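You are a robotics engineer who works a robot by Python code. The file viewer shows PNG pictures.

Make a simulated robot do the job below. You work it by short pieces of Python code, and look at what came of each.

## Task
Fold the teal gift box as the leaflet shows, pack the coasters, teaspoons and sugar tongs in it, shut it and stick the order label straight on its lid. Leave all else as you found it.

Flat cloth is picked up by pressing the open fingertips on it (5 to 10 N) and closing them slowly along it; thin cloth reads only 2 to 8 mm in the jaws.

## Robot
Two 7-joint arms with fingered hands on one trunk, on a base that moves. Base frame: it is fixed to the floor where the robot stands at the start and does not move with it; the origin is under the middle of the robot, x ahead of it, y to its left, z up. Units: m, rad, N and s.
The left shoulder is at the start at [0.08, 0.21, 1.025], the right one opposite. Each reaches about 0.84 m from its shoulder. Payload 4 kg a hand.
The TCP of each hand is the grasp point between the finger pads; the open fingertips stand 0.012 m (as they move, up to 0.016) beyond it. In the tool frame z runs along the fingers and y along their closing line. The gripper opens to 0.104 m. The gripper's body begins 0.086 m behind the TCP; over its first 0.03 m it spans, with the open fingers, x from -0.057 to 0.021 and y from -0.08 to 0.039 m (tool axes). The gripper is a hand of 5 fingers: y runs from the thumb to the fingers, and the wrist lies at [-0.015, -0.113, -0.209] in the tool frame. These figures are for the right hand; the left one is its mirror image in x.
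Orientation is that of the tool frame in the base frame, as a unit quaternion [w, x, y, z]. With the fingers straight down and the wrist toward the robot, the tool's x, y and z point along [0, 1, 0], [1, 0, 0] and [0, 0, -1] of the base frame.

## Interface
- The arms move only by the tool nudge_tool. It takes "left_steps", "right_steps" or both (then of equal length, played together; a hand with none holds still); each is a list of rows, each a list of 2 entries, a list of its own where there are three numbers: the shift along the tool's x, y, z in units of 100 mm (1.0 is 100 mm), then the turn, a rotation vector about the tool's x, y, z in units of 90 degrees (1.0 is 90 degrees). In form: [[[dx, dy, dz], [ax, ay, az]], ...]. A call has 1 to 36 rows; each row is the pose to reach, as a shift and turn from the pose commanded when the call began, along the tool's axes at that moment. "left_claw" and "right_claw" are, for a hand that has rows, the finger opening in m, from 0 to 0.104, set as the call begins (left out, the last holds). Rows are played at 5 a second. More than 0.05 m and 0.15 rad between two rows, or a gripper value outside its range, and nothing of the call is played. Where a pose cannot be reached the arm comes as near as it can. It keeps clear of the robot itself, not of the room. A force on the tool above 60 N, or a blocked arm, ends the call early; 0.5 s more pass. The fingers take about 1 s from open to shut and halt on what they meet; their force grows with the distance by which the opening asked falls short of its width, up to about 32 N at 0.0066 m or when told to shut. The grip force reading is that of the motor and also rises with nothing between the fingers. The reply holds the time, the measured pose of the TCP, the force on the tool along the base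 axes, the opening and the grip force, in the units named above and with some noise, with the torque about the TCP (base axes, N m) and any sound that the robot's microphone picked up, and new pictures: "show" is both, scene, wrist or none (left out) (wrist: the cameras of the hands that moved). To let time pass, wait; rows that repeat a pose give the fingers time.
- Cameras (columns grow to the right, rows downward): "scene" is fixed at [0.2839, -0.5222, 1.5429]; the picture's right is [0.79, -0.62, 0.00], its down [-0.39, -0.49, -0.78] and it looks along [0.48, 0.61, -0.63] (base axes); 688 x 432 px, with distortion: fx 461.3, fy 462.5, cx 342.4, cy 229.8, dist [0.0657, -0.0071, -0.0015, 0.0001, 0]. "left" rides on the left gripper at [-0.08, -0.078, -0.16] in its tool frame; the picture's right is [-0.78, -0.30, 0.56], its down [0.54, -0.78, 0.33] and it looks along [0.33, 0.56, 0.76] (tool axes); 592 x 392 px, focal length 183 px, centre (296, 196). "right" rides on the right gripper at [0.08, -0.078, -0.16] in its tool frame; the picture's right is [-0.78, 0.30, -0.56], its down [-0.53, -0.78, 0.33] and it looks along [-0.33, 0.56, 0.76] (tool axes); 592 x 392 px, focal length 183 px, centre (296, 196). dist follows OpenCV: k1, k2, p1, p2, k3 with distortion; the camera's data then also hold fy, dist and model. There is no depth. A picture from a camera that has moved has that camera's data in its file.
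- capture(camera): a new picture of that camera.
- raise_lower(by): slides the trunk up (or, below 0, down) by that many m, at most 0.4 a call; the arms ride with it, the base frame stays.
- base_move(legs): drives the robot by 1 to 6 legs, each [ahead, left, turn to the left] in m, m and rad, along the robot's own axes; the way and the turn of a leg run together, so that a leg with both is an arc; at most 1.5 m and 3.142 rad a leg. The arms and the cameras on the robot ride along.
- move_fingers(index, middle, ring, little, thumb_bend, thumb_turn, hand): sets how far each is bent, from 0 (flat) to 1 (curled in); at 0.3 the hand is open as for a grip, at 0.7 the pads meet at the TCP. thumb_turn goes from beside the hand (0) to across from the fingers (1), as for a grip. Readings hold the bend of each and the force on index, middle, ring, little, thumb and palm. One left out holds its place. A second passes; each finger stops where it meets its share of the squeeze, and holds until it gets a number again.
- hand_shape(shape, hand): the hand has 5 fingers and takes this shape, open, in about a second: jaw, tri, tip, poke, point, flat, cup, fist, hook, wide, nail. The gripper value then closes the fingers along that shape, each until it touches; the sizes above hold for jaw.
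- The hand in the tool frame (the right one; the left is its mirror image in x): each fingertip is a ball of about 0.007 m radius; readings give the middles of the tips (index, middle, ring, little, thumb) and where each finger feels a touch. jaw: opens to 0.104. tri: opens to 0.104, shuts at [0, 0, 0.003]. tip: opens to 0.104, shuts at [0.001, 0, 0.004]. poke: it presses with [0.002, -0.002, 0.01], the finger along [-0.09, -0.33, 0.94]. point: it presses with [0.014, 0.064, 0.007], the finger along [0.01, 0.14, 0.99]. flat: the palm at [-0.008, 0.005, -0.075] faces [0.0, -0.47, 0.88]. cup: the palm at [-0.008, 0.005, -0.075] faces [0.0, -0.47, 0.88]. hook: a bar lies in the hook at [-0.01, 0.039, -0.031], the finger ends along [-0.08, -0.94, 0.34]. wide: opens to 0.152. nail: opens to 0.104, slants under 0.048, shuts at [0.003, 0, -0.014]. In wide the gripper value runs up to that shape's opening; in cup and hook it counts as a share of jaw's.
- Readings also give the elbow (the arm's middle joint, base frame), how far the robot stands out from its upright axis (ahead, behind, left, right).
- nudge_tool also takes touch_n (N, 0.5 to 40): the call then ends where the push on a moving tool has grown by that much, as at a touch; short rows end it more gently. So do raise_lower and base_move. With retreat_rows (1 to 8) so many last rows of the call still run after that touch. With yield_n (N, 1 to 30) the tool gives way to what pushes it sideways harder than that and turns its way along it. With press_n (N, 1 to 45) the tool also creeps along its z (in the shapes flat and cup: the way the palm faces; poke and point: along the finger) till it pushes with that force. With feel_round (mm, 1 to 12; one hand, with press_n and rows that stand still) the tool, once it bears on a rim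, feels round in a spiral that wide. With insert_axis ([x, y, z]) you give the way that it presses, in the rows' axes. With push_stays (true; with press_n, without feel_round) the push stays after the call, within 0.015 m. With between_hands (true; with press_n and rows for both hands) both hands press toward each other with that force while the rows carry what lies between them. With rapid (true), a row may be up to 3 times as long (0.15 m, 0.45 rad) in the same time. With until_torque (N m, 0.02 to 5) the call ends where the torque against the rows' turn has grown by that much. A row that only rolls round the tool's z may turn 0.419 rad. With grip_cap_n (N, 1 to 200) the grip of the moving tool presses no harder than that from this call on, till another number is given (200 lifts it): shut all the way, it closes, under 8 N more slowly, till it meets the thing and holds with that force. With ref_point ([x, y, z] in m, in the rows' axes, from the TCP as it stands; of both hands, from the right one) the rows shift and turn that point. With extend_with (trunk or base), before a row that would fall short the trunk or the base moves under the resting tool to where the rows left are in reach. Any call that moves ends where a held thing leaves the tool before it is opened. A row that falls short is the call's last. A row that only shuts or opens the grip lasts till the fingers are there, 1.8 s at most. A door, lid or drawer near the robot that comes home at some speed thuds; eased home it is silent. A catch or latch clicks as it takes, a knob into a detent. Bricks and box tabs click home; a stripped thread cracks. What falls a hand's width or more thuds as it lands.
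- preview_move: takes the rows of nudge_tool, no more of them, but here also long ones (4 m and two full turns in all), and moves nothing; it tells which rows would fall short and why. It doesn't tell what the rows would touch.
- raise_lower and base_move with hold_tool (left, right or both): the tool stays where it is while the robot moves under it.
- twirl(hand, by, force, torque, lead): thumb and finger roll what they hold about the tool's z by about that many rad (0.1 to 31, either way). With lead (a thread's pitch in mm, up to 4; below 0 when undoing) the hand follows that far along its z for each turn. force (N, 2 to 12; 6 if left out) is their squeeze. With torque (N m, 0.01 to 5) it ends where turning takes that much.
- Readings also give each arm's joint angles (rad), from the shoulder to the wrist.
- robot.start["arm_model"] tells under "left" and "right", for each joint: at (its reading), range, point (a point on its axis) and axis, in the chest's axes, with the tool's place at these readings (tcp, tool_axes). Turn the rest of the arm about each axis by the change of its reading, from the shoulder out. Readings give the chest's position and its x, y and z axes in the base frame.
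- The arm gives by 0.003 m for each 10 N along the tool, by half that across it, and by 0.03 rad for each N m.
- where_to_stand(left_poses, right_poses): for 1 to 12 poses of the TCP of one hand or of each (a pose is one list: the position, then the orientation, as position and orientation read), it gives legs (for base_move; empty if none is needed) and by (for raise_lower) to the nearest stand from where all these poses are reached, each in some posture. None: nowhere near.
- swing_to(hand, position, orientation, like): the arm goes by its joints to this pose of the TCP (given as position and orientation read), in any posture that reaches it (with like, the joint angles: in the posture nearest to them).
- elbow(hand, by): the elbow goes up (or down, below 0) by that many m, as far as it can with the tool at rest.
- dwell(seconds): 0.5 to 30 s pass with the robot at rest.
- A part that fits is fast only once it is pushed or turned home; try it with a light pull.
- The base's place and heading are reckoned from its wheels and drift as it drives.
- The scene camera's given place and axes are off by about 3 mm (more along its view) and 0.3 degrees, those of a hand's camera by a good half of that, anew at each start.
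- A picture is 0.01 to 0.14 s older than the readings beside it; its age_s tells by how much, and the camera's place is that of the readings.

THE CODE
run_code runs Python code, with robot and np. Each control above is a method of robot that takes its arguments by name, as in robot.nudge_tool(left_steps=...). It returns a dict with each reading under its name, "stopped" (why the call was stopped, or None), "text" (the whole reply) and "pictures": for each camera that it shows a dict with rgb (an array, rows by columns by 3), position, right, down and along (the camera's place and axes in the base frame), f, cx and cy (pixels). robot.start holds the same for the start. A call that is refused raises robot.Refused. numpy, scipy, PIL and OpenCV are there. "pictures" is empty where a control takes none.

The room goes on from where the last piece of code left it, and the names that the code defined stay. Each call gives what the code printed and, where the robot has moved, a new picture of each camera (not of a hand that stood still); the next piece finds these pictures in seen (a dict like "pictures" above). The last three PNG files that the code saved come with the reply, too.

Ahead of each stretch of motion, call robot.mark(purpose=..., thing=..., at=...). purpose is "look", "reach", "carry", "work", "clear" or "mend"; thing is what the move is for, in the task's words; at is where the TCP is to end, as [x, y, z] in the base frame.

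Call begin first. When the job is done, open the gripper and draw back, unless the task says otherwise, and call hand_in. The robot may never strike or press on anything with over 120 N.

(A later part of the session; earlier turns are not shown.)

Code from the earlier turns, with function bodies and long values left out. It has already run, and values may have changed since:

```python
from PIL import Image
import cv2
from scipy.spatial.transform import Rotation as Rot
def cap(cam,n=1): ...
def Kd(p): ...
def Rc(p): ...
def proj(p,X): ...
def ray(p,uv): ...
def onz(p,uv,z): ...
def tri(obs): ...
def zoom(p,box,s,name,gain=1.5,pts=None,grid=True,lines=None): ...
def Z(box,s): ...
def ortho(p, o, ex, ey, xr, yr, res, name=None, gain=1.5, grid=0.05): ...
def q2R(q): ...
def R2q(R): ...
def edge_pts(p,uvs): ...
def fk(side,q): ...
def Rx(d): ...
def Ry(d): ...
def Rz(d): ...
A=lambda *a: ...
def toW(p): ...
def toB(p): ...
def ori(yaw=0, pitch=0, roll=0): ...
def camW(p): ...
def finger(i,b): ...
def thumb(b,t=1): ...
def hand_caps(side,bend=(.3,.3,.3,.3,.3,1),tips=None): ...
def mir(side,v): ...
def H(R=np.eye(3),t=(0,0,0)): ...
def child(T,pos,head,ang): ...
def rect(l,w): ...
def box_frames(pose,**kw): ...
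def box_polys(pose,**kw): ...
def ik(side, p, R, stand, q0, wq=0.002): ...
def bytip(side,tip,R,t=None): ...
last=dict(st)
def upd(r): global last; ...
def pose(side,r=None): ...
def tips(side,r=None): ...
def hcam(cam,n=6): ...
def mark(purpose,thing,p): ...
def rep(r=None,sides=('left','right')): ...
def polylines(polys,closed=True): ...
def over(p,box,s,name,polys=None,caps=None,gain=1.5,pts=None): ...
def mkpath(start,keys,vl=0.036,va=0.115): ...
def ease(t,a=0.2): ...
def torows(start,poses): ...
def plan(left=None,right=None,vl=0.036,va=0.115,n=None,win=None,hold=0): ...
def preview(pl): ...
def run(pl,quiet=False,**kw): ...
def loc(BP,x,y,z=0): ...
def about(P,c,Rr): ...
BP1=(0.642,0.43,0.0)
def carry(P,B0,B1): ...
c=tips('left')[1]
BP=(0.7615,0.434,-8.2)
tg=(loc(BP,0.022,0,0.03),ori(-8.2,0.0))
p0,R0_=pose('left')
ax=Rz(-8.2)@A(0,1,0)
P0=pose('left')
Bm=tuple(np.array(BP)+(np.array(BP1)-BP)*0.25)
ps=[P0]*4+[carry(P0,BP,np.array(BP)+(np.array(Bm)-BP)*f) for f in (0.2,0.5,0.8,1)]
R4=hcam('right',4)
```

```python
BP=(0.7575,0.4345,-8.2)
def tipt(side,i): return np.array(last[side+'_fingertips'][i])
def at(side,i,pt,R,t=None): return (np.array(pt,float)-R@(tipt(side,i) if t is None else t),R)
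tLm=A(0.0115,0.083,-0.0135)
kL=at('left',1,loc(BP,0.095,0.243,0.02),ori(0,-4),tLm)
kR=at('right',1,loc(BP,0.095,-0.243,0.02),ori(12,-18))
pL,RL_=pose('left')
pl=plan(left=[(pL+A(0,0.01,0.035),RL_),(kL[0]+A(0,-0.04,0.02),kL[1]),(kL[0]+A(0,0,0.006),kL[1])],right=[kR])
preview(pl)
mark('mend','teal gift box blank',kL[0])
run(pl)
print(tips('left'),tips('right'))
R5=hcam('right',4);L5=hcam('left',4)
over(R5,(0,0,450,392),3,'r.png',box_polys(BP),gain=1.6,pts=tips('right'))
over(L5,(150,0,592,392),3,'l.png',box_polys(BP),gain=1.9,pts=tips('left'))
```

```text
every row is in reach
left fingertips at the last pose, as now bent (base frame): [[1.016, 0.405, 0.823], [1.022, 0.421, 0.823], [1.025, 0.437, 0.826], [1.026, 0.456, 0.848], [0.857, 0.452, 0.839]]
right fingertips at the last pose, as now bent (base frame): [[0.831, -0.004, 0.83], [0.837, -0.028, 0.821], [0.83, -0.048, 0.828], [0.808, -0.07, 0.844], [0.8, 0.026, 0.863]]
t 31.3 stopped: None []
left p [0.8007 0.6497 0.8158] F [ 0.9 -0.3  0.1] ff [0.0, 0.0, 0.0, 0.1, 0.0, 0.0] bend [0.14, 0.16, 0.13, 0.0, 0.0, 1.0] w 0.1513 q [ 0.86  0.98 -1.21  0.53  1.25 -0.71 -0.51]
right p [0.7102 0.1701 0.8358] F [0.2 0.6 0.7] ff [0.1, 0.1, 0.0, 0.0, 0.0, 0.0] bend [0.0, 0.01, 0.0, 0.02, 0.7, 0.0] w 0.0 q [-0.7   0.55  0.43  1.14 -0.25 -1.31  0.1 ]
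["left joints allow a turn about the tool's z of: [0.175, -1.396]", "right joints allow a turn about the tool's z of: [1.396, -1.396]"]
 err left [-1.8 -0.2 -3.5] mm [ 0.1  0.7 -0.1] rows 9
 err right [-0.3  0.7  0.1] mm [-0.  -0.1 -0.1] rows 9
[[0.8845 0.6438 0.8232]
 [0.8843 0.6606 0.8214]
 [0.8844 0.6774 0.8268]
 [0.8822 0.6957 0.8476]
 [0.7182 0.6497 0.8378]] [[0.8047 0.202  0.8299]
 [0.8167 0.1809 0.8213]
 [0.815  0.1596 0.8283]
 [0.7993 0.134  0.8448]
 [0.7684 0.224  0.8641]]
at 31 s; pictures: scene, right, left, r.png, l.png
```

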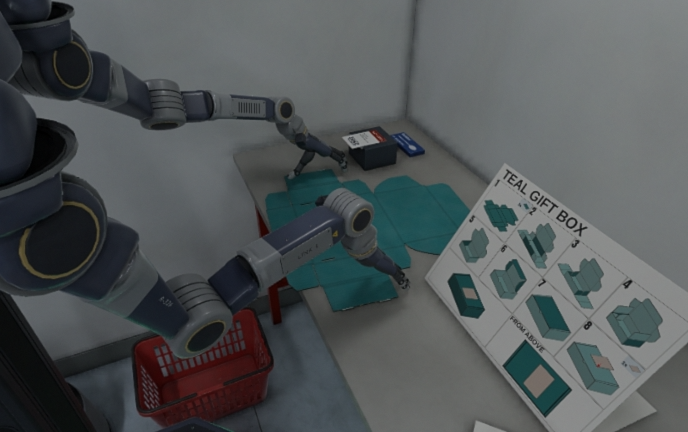

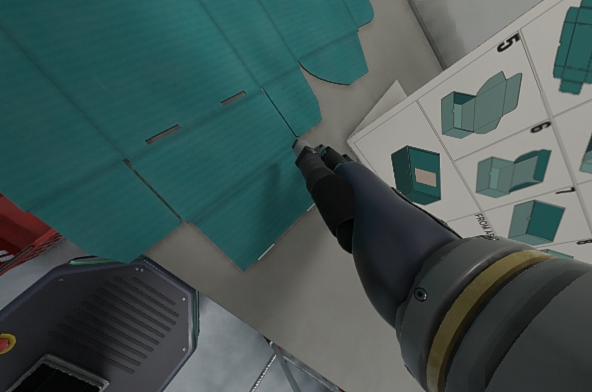

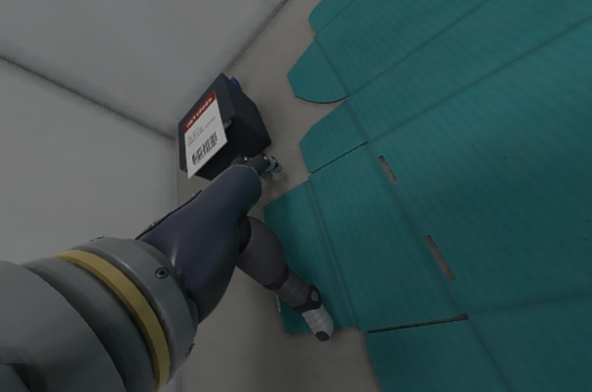

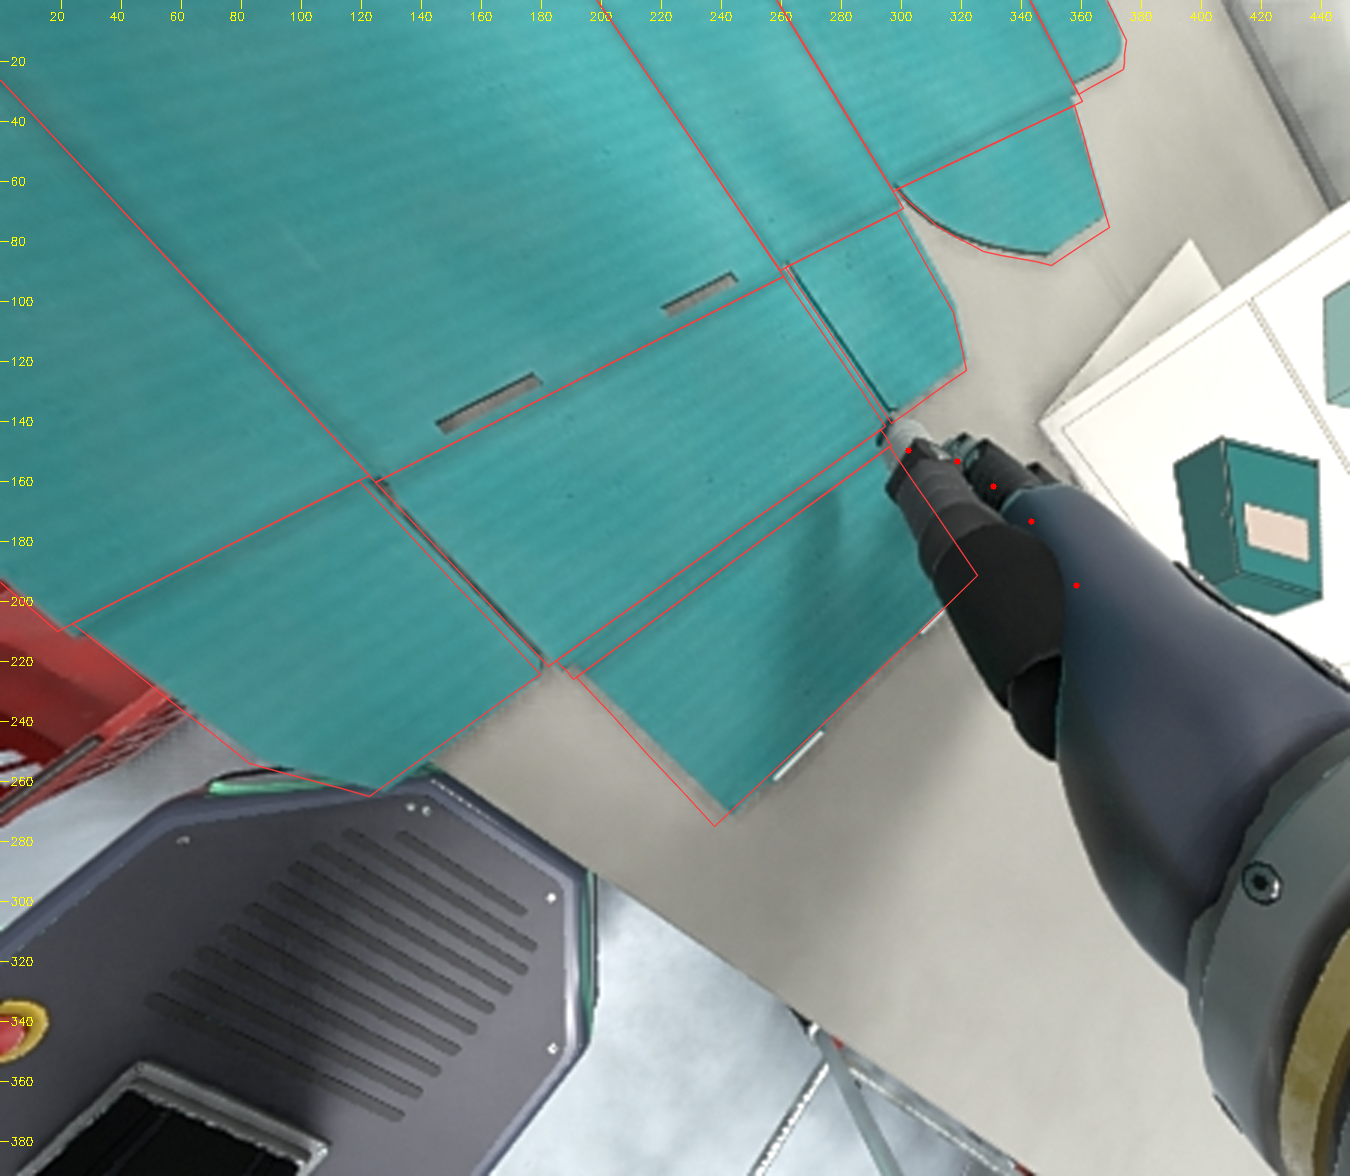

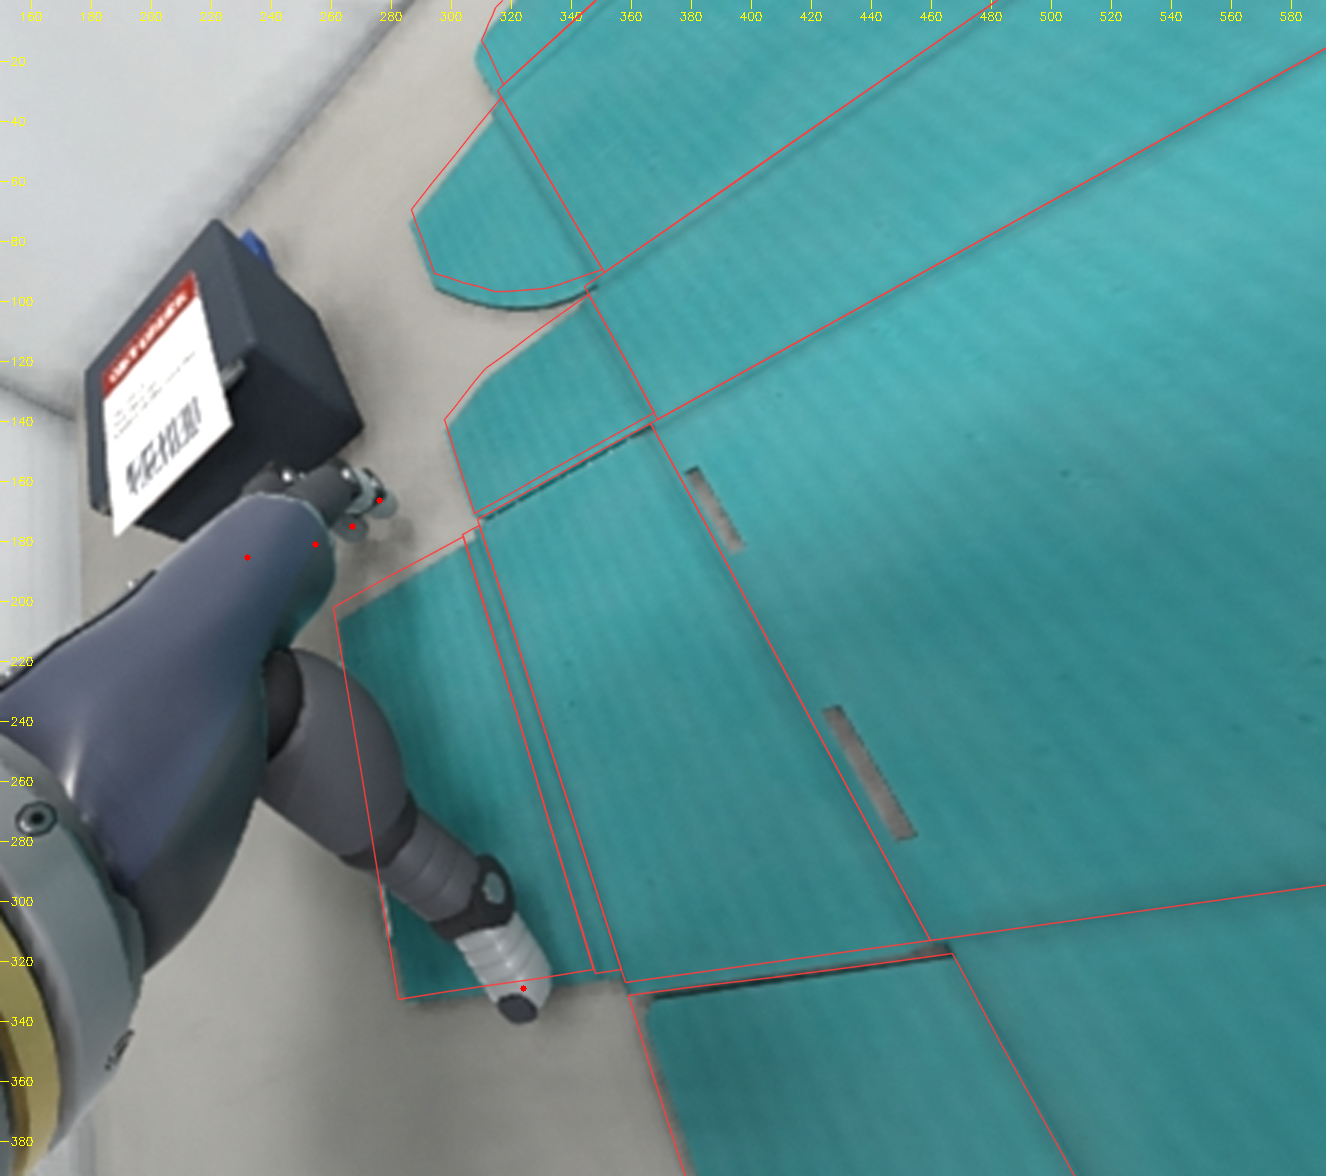

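```python
def shift(P,d): return (P[0]+np.array(d,float),P[1])
dL=0.805-tips('left')[1][2]; dR=0.805-tips('right')[1][2]
kL=shift(pose('left'),(-0.005,0,dL));kR=shift(pose('right'),(-0.005,0,dR))
mark('reach','teal gift box blank',kL[0])
run(plan(left=[kL],right=[kR],n=4))
print(tips('left')[:3],tips('right')[:3])
```

```text
t 32.7 stopped: None []
left p [0.7957 0.6507 0.7994] F [-0.8  0.5  1.5] ff [0.1, 1.6, 0.0, 0.1, 0.0, 0.1] bend [0.14, 0.15, 0.13, 0.0, 0.0, 1.0] w 0.1513 q [ 0.85  0.96 -1.19  0.48  1.27 -0.68 -0.56]
right p [0.7069 0.1693 0.8206] F [-0.9  0.6  1. ] ff [0.1, 1.2, 0.1, 0.0, 0.0, 0.0] bend [0.0, 0.0, 0.0, 0.02, 0.7, 0.0] w 0.0 q [-0.7   0.52  0.43  1.12 -0.25 -1.26  0.11]
["left joints allow a turn about the tool's z of: [0.175, 0.0]", "right joints allow a turn about the tool's z of: [1.396, -1.396]"]
 err left [-0.  1.  0.] mm [ 0.1 -0.2 -0.1] rows 4
 err right [ 1.7 -0.7  1.1] mm [ 0.2  0.  -0. ] rows 4
[[0.8795 0.6446 0.8071]
 [0.8803 0.6618 0.8073]
 [0.8794 0.6782 0.8108]] [[0.8014 0.2012 0.8147]
 [0.8137 0.1815 0.806 ]
 [0.8116 0.1588 0.813 ]]
at 33 s; pictures: scene, right, left
```

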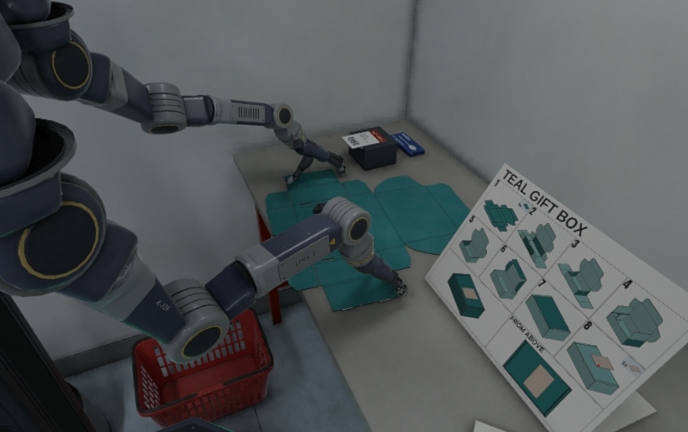

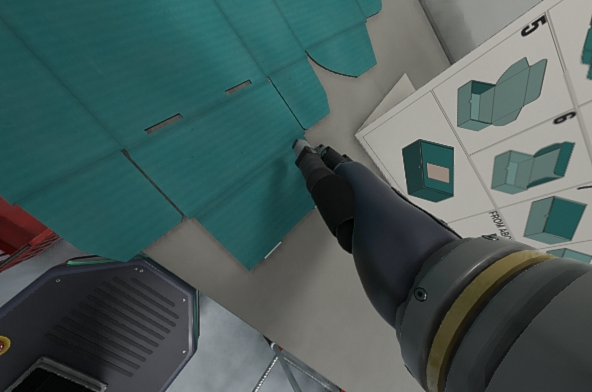

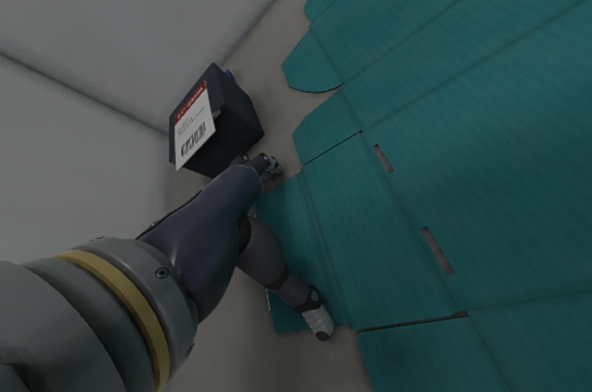

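```python
gL=A(0.7195,0.672,0)-tips('left')[1]*A(1,1,0); gR=A(0.7195,0.186,0)-tips('right')[1]*A(1,1,0)
PL0,PR0=pose('left'),pose('right')
fs=[0.04,0.12,0.22,0.32,0.38]
mark('work','teal gift box blank',PL0[0]+gL)
run({'left':[shift(PL0,gL*f+A(0,0,-0.0015)) for f in fs],'right':[shift(PR0,gR*f+A(0,0,-0.0015)) for f in fs]})
print(tips('left')[:2],tips('right')[:2])
```

```text
t 34.1 stopped: None []
left p [0.7359 0.6545 0.7992] F [ 0.8 -0.1  3.4] ff [0.0, 4.1, 0.0, 0.1, 0.0, 0.0] bend [0.14, 0.16, 0.13, 0.0, 0.0, 1.0] w 0.1513 q [ 1.15  0.86 -1.33  0.83  1.12 -0.72 -0.44]
right p [0.6714 0.1728 0.8185] F [ 0.5 -0.7  1.9] ff [0.0, 1.8, 0.0, 0.0, 0.0, 0.0] bend [0.0, 0.0, 0.0, 0.02, 0.7, 0.0] w 0.0 q [-0.78  0.41  0.42  1.26 -0.22 -1.3   0.18]
["left joints allow a turn about the tool's z of: [0.698, -1.92]", "right joints allow a turn about the tool's z of: [1.571, -1.745]"]
 err left [ 1.3 -0.1  1.3] mm [-0.1 -0.2  0.1] rows 5
 err right [ 0.3  1.8 -0.6] mm [-0.1 -0.2  0. ] rows 5
[[0.8197 0.6485 0.8072]
 [0.8196 0.6656 0.8072]] [[0.766  0.2047 0.8128]
 [0.7794 0.1842 0.8057]]
at 34 s; pictures: scene, right, left
```

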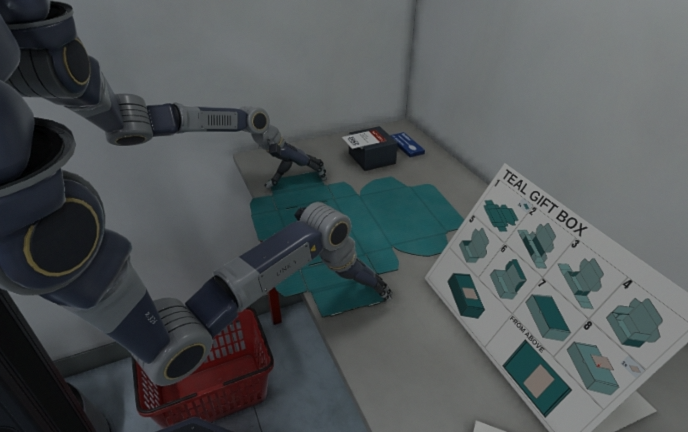

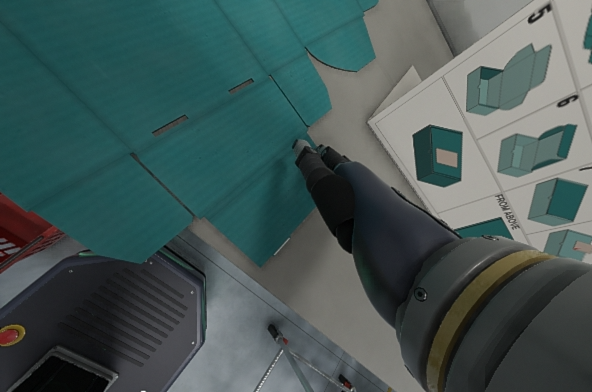

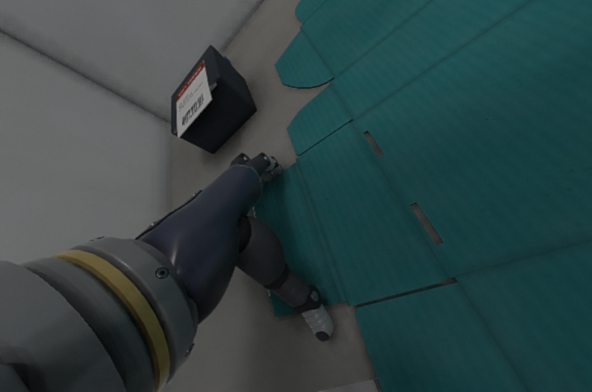

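```python
gL=A(0.7185,0.672,0)-tips('left')[1]*A(1,1,0); gR=A(0.7185,0.187,0)-tips('right')[1]*A(1,1,0)
kL=shift(pose('left'),gL);kR=shift(pose('right'),gR+A(0,0,-0.0005))
mark('work','teal gift box blank',kL[0])
run(plan(left=[kL],right=[kR],n=7))
print(tips('left')[:2],tips('right')[:2])
BP=(0.642,0.43,0)
R5=hcam('right',4);L5=hcam('left',4);S5=hcam('scene',4)
over(R5,(0,0,450,392),3,'r.png',box_polys(BP),gain=1.6,pts=tips('right'))
over(L5,(150,0,592,392),3,'l.png',box_polys(BP),gain=1.9,pts=tips('left'))
over(S5,(180,130,480,350),4,'s.png',box_polys(BP),gain=1.9,pts=np.vstack([tips('left'),tips('right')]))
```

```text
t 36.0 stopped: None []
left p [0.6328 0.6606 0.8008] F [0.2 0.4 3. ] ff [0.0, 2.9, 0.0, 0.0, 0.0, 0.0] bend [0.14, 0.16, 0.13, 0.0, 0.0, 1.0] w 0.151 q [ 1.61  0.74 -1.49  1.19  1.02 -0.81 -0.49]
right p [0.6104 0.1747 0.818 ] F [ 0.7 -0.2  3.2] ff [0.0, 3.3, 0.0, 0.1, 0.0, 0.1] bend [0.0, 0.0, 0.0, 0.02, 0.7, 0.0] w 0.0 q [-0.89  0.23  0.39  1.47 -0.19 -1.35  0.31]
["left joints allow a turn about the tool's z of: [1.222, -2.793]", "right joints allow a turn about the tool's z of: [1.92, -2.269]"]
 err left [-2.  -0.2  1.6] mm [-0.   0.2  0. ] rows 7
 err right [-0.1 -0.9 -0. ] mm [ 0.1 -0.5  0.1] rows 7
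[[0.7166 0.6547 0.8085]
 [0.7158 0.6717 0.8067]] [[0.705  0.2068 0.8132]
 [0.7172 0.186  0.8043]]
at 36 s; pictures: scene, right, left, r.png, l.png, s.png
```

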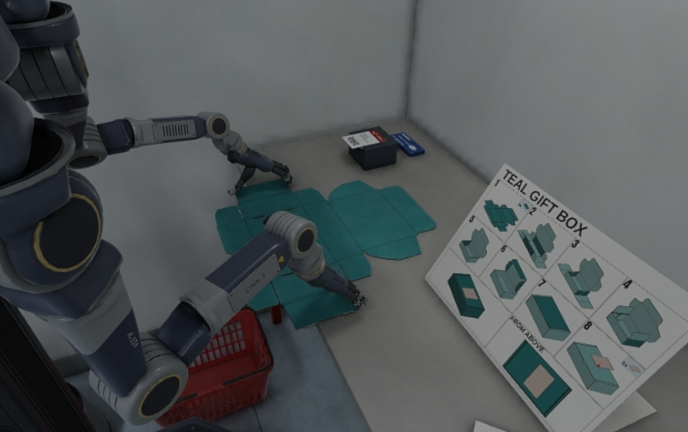

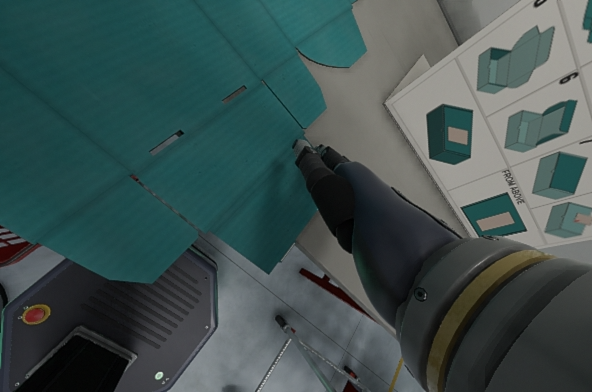

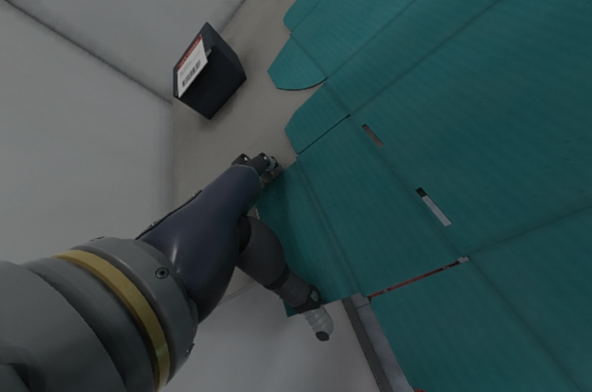

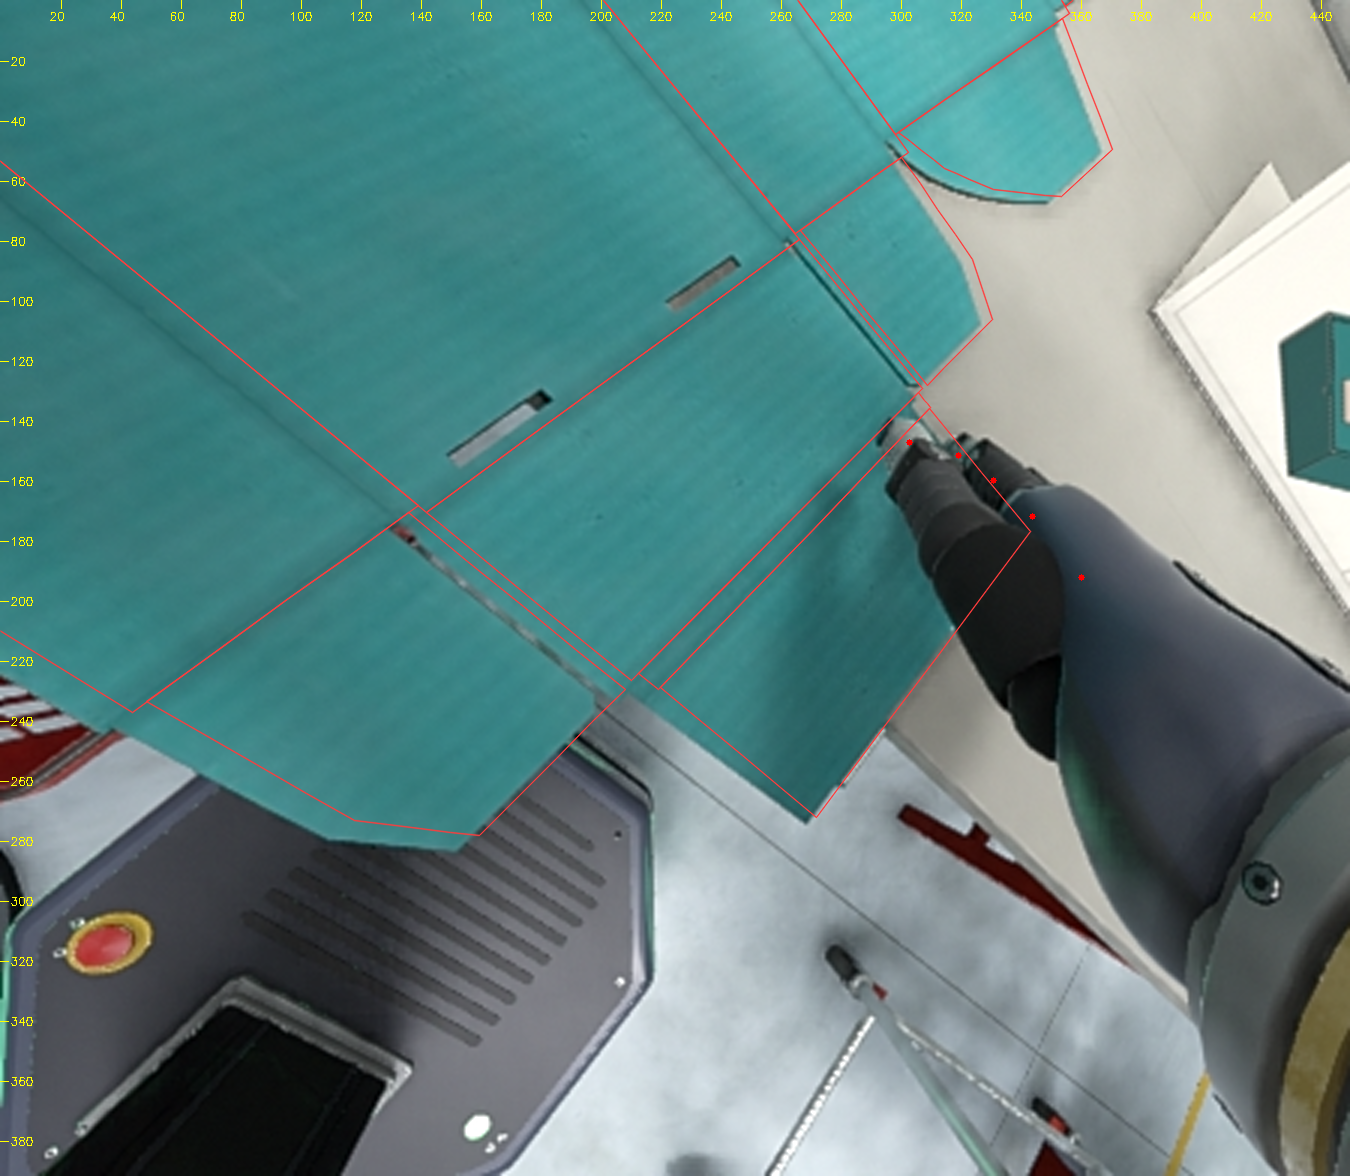

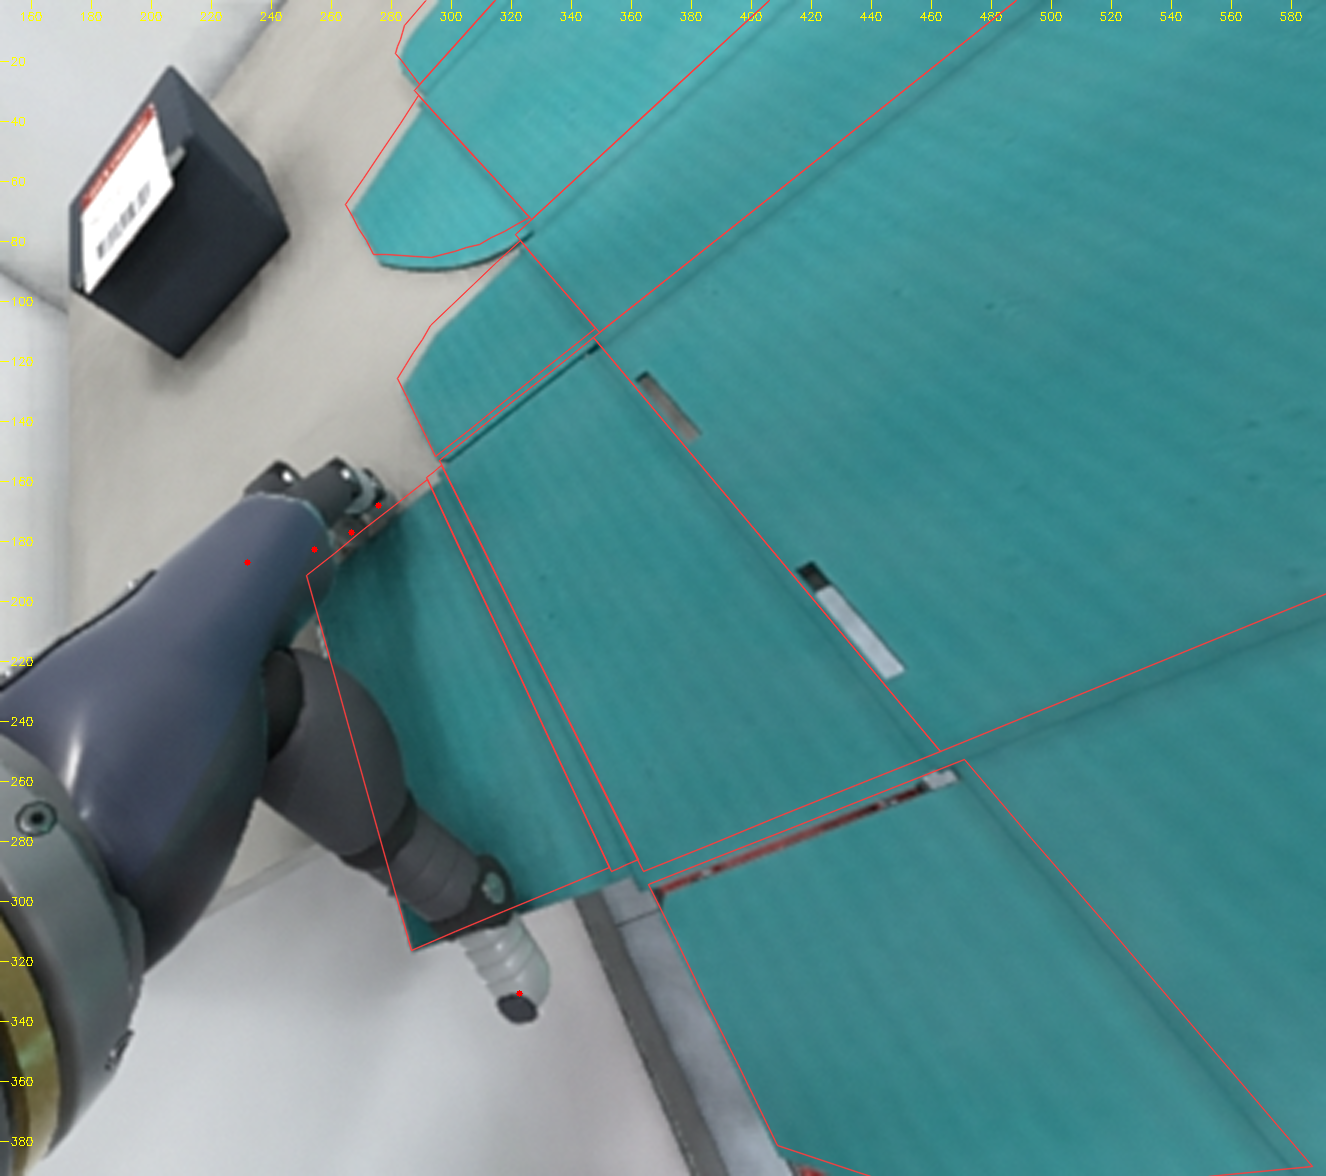

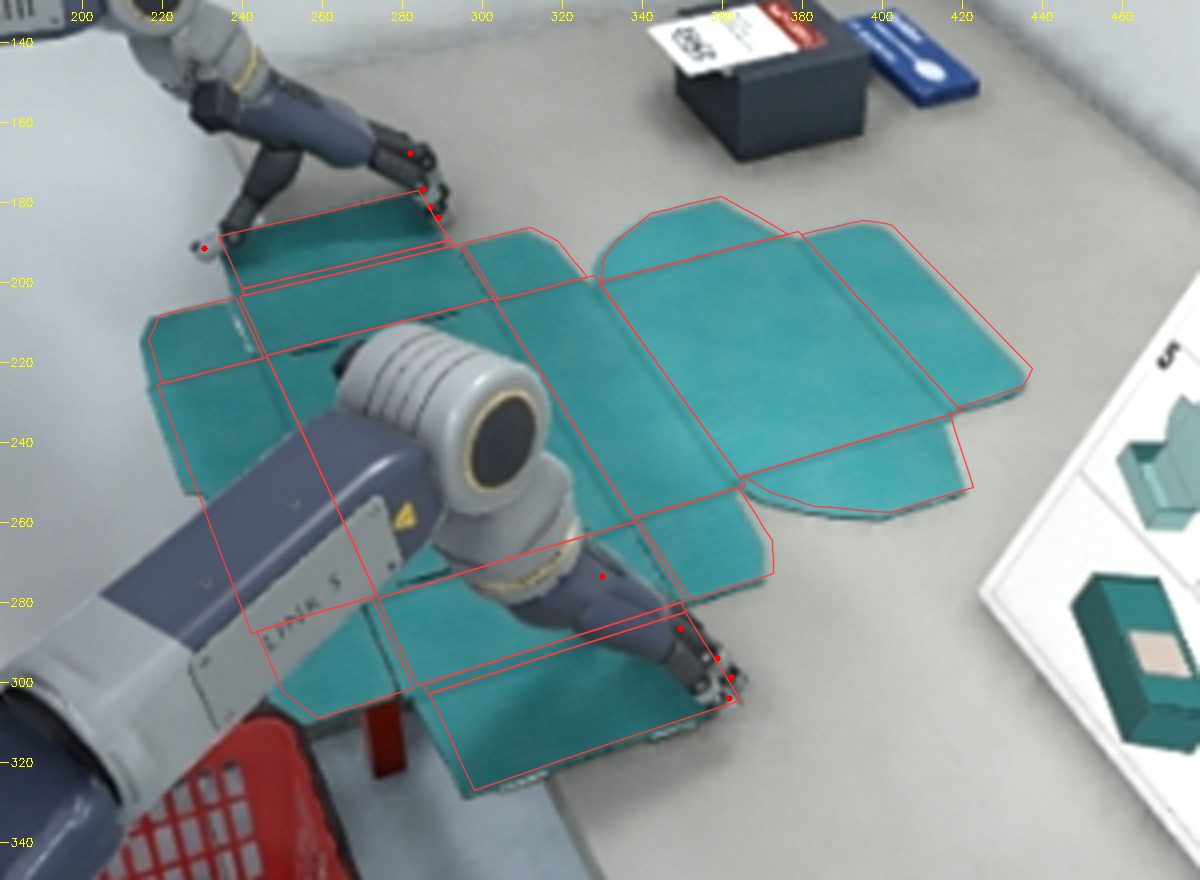

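```python
BP=(0.6375,0.429,0); XE=0.611; ZT=0.8002
def pdist(X,poly):
    # distance of points X to a planar convex polygon
    o=poly[0]; n=np.cross(poly[1]-poly[0],poly[2]-poly[1]); n/=np.linalg.norm(n)
    h=(X-o)@n; inside=np.ones(len(X),bool); de=np.full(len(X),9.)
    for i in range(len(poly)):
        a,b=poly[i],poly[(i+1)%len(poly)]; e=b-a
        inside&=(np.cross(e,X-a)@n)>=-1e-12
        t=np.clip((X-a)@e/(e@e),0,1); de=np.minimum(de,np.linalg.norm(X-a-t[:,None]*e,axis=1))
    return np.where(inside,np.abs(h),de)
ENV={'table':np.array([[XE,-0.41,ZT],[1.25,-0.41,ZT],[1.25,0.9,ZT],[XE,0.9,ZT]]),
 'tedge':np.array([[XE,-0.41,ZT],[XE,0.9,ZT],[XE,0.9,ZT-0.03],[XE,-0.41,ZT-0.03]]),
 'leaf':np.array([[0.876,0.18,ZT],[1.027,0.176,1.064],[1.024,-0.245,1.064],[0.873,-0.243,ZT]]),
 'disp':np.array([[0.915,0.64,0.874],[1.07,0.64,0.874],[1.07,0.77,0.874],[0.915,0.77,0.874]]),
 'wallL':np.array([[0,0.9,0.5],[1.3,0.9,0.5],[1.3,0.9,1.6],[0,0.9,1.6]])}
def wcaps(side,P,bend=None,tp=None):
    if bend is None: bend=last[side+'_bend']; tp=last[side+'_fingertips']
    return [(n,P[0]+P[1]@a,P[0]+P[1]@b,r) for n,a,b,r in hand_caps(side,bend,tp)]
def clear(caps,polys,thr=0.012):
    out={}
    for n,a,b,r in caps:
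        X=np.linspace(a,b,9)
        for k,pl in polys.items():
            d=pdist(X,pl).min()-r
            if d<thr: out[(n,k)]=min(out.get((n,k),9),d)
    return {a+'/'+b:round(d*1000) for (a,b),d in sorted(out.items(),key=lambda t:t[1])}
def capclear(c1,c2):
    m=(9,None)
    for n,a,b,r in c1:
        X=np.linspace(a,b,7)
        for n2,a2,b2,r2 in c2:
            d=np.linalg.norm(X[:,None]-np.linspace(a2,b2,7)[None],axis=2).min()-r-r2
            if d<m[0]: m=(round(d,3),n+'/'+n2)
    return m
def view3(items,c,name,span=0.5,px=600):
    # three orthographic views: top, from the robot, from the right
    ims=[]
    for ex,ey in [((0,-1,0),(1,0,0)),((0,-1,0),(0,0,1)),((1,0,0),(0,0,1))]:
        im=np.full((px,px,3),255,np.uint8); s=px/span
        T=lambda X:(int(px/2+(X-c)@np.array(ex)*s),int(px/2-(X-c)@np.array(ey)*s))
        for it in items:
            if isinstance(it,list):
                for n,a,b,r in it: cv2.line(im,T(a),T(b),{'f':(120,120,220),'t':(220,150,100),'p':(170,170,220)}.get(n[0] if n!='flange' else 'x',(200,200,200)),max(1,int(2*r*s)))
        for it in items:
            if isinstance(it,dict):
                for k,pl in it.items(): cv2.polylines(im,[np.array([T(x) for x in pl])],True,(0,0,0) if k in ENV else (0,150,140),1,cv2.LINE_AA)
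        cv2.rectangle(im,(0,0),(px-1,px-1),(0,0,0),1); ims.append(im)
    a=np.hstack(ims)
    if name: Image.fromarray(a).save(name)
    return a
def tilted(BP,deg):
    c=A(XE,0,ZT); T=H(Rz(BP[2]),(BP[0],BP[1],ZT+0.001)); return H(t=c)@H(Ry(-deg))@H(t=-c)@T
FLAT=np.array([[0.0118,0.0961,-0.0248],[-0.0113,0.1057,-0.0189],[-0.0318,0.0978,-0.0237],[-0.0536,0.0732,-0.033],[0.0408,0.056,-0.0479]])
FB=[0,0,0,0,.7,0]
def flatpose(side,pt,R,i=1): return (np.array(pt,float)-R@mir(side,FLAT[i]),R)
ims=[]
for pt,R in [((0.85,0.228,0.812),ori(62,0)),((0.868,0.28,0.815),ori(62,6))]:
    P=flatpose('right',pt,R); C=wcaps('right',P,FB,FLAT)
    pol=box_polys(tilted(BP,16),b=-10)
    print(clear(C,{**ENV,**pol},0.02)); ims.append(view3([C,ENV,pol],A(0.78,0.25,0.9),None))
Image.fromarray(np.vstack(ims)).save('s.png')
```

```text
{'f1/table': 5, 'f3/leaf': 9, 'f2/table': 10, 'f0/table': 11, 'f3/table': 19}
{'f1/dr': -2, 'f0/dr': 1, 'f2/dr': 6, 'f1/table': 8, 'th/ebr': 11, 'f2/table': 12, 'f0/table': 13, 'th/dr': 17, 'f3/table': 18}
at 36 s; pictures: s.png
```

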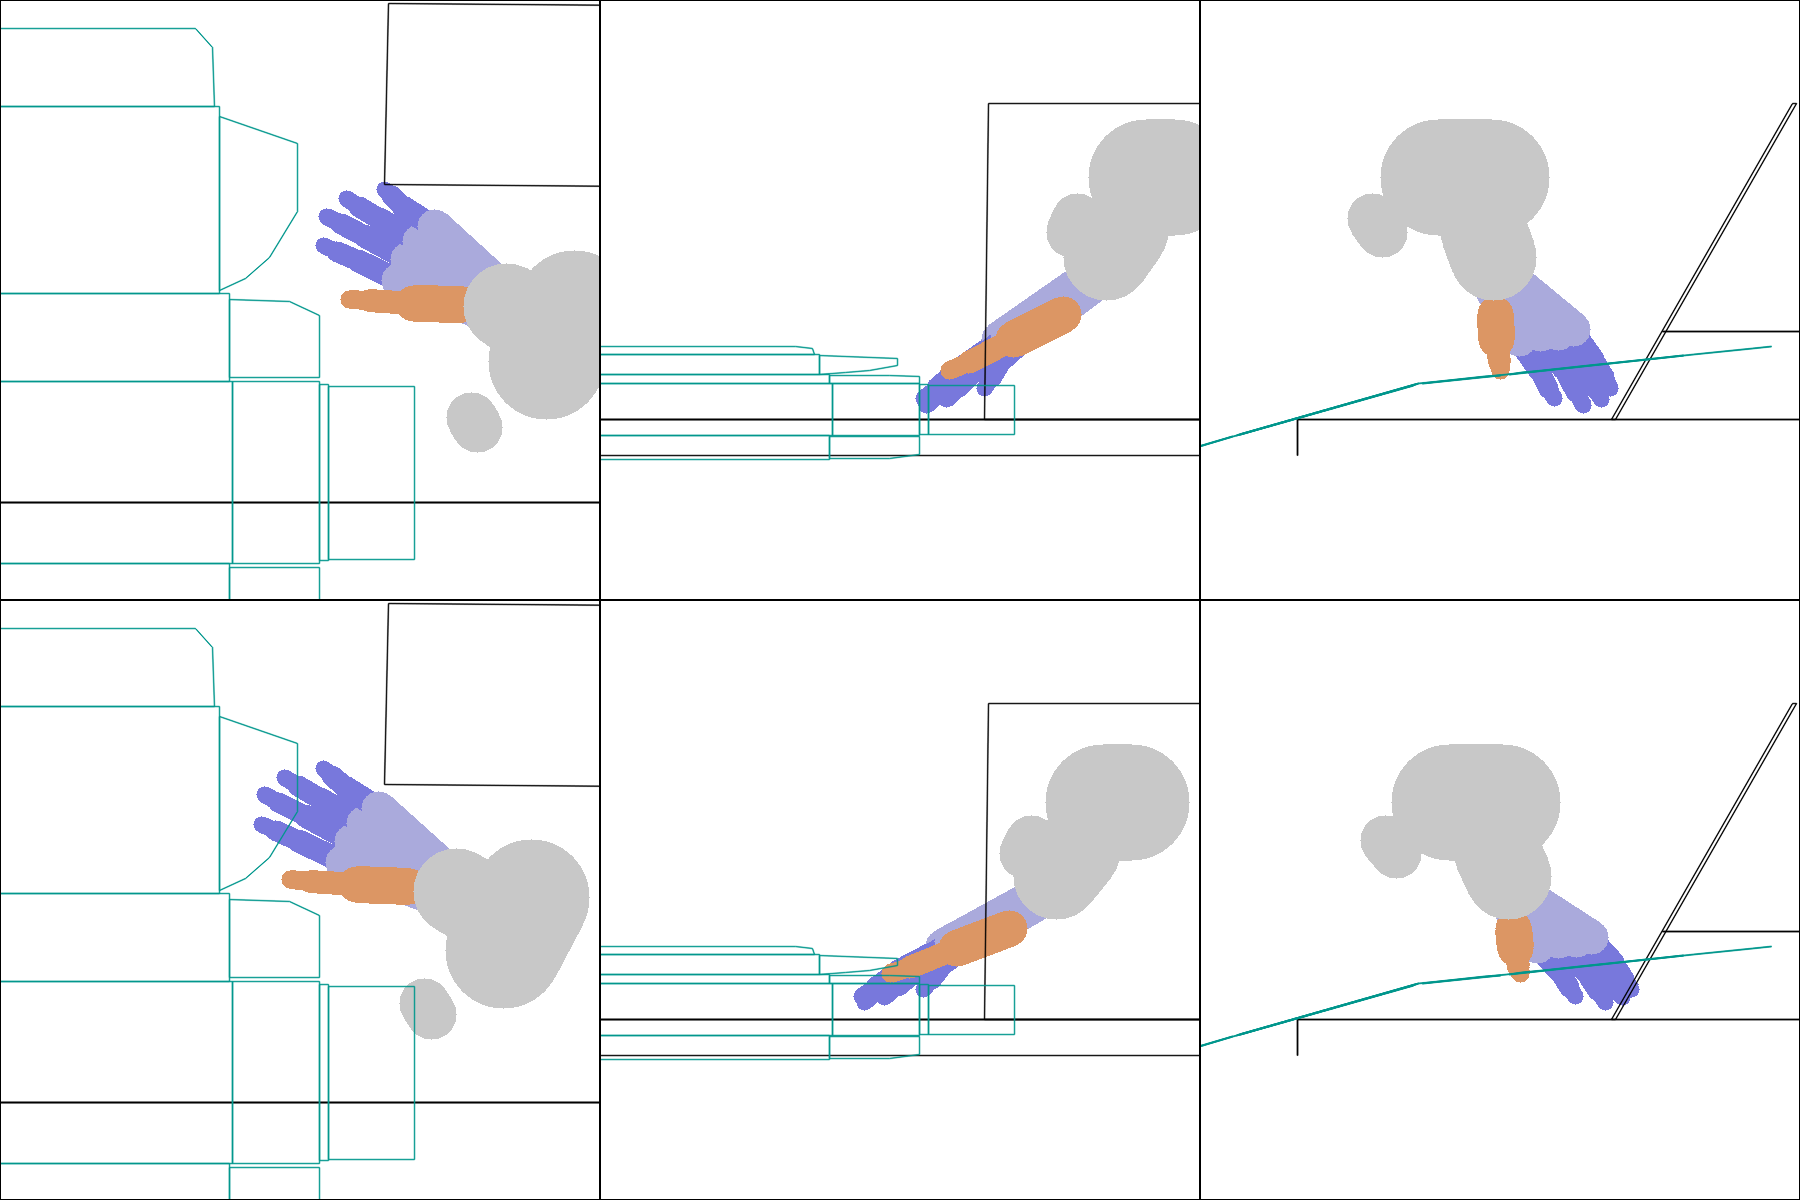

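```python
PL0,PR0=pose('left'),pose('right')
kL=(A(0.6115,0.429,0.83),ori(0,0.3)); kR=flatpose('right',(0.84,0.218,0.821),ori(60,8))
pl=plan(left=[shift(PL0,(0.004,-0.01,0.035)),shift(kL,(0,0.05,0.018)),kL],right=[shift(PR0,(0.012,-0.003,0.028)),kR])
preview(pl)
for P in pl['right'][::2]: print(clear(wcaps('right',P,FB,FLAT),{**ENV,**box_polys(BP)},0.012))
mark('reach','teal gift box blank',kL[0])
run(pl,left_claw=0.062)
print(np.array(last['left_fingertips']),tips('left'),tips('right'))
```

```text
every row is in reach
left fingertips at the last pose, as now bent (base frame): [[0.779, 0.237, 0.842], [0.782, 0.253, 0.841], [0.787, 0.27, 0.845], [0.787, 0.288, 0.866], [0.618, 0.284, 0.843]]
right fingertips at the last pose, as now bent (base frame): [[0.843, 0.011, 0.823], [0.867, 0.002, 0.818], [0.876, -0.018, 0.821], [0.874, -0.052, 0.828], [0.793, 0.001, 0.839]]
{'f1/table': 6, 'f1/ir': 7}
{}
{}
{}
{}
{}
t 38.9 stopped: None []
left p [0.6125 0.4287 0.8287] F [-0.7  0.7 -0.3] ff [0.1, 0.1, 0.0, 0.0, 0.1, 0.0] bend [0.4, 0.46, 0.46, 0.46, 0.47, 0.99] w 0.0647 q [ 1.7   0.72 -2.16  1.8   0.22 -0.83  0.65]
right p [0.7784 0.1342 0.7846] F [-0.3 -0.6  0.5] ff [0.0, 0.1, 0.1, 0.1, 0.0, 0.0] bend [0.0, 0.0, 0.0, 0.01, 0.7, 0.0] w 0.0 q [-0.31  0.6   0.5   0.75  0.52 -1.04 -1.41]
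["left joints allow a turn about the tool's z of: [0.698, -1.396]", "right joints allow a turn about the tool's z of: [2.443, -0.524]"]
 err left [ 1.  -0.3 -1.3] mm [0.  0.7 0.3] rows 12
 err right [-0.8 -1.1 -3. ] mm [ 0.1  0.9 -0.2] rows 12
[[-0.006   0.0458  0.0045]
 [ 0.0108  0.0383  0.004 ]
 [ 0.0277  0.0393  0.0005]
 [ 0.0429  0.0411 -0.0121]
 [-0.0001 -0.0384  0.0028]] [[0.6583 0.4229 0.8239]
 [0.6507 0.4397 0.8244]
 [0.6517 0.4566 0.8279]
 [0.6535 0.4718 0.8405]
 [0.5741 0.4284 0.8262]] [[0.8149 0.2194 0.8221]
 [0.8392 0.2176 0.8185]
 [0.8535 0.199  0.8206]
 [0.8608 0.1662 0.8275]
 [0.7685 0.1968 0.84  ]]
at 39 s; pictures: scene, right, left
```

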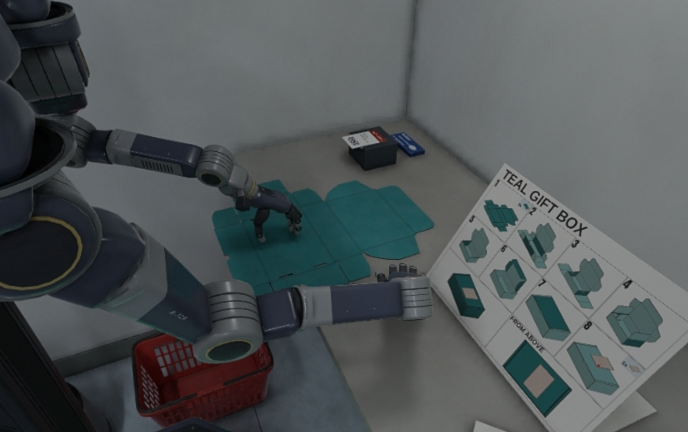

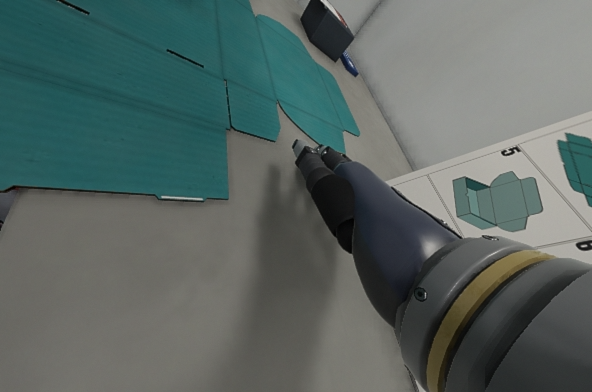

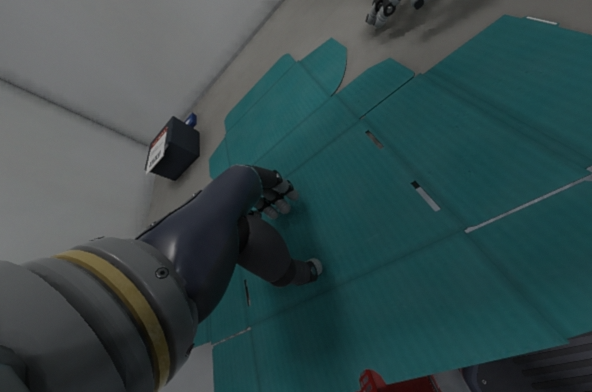

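```python
P0=shift(pose('left'),(-0.001,0,-0.0125)); cE=A(XE,0.429,ZT)
ps=[shift(P0,(0,0,0.005)),P0]
for i in range(8):
    f=float(ease((i+1)/8,0.25)); ps.append(shift(about(P0,cE,Ry(-18*f)),(0,0,-0.0045*min(1,2.5*f))))
mark('work','teal gift box blank',ps[-1][0])
run({'left':ps})
print(tips('left'))
R6=hcam('right',4);S6=hcam('scene',4)
pol=box_polys(tilted(BP,16))
over(R6,(100,0,450,260),4,'r.png',pol,gain=1.6,pts=tips('right'))
over(S6,(180,130,480,350),4,'s.png',pol,gain=1.9)
```

```text
t 41.4 stopped: None []
left p [0.6062 0.4286 0.8155] F [-3.7  0.8  7.4] ff [2.7, 0.0, 0.0, 0.0, 5.3, 0.0] bend [0.49, 0.49, 0.46, 0.46, 0.49, 1.0] w 0.0535 q [ 1.86  0.8  -2.5   1.74 -0.64 -0.5   1.44]
["left joints allow a turn about the tool's z of: [5.236, -2.094]"]
 err left [-0.4 -0.1  4.4] mm [ 0.  -0.1 -0.3] rows 10
[[0.6394 0.4226 0.8217]
 [0.6405 0.4398 0.8234]
 [0.6438 0.4563 0.827 ]
 [0.6417 0.4715 0.8395]
 [0.5759 0.4289 0.8028]]
at 41 s; pictures: scene, left, r.png, s.png
```

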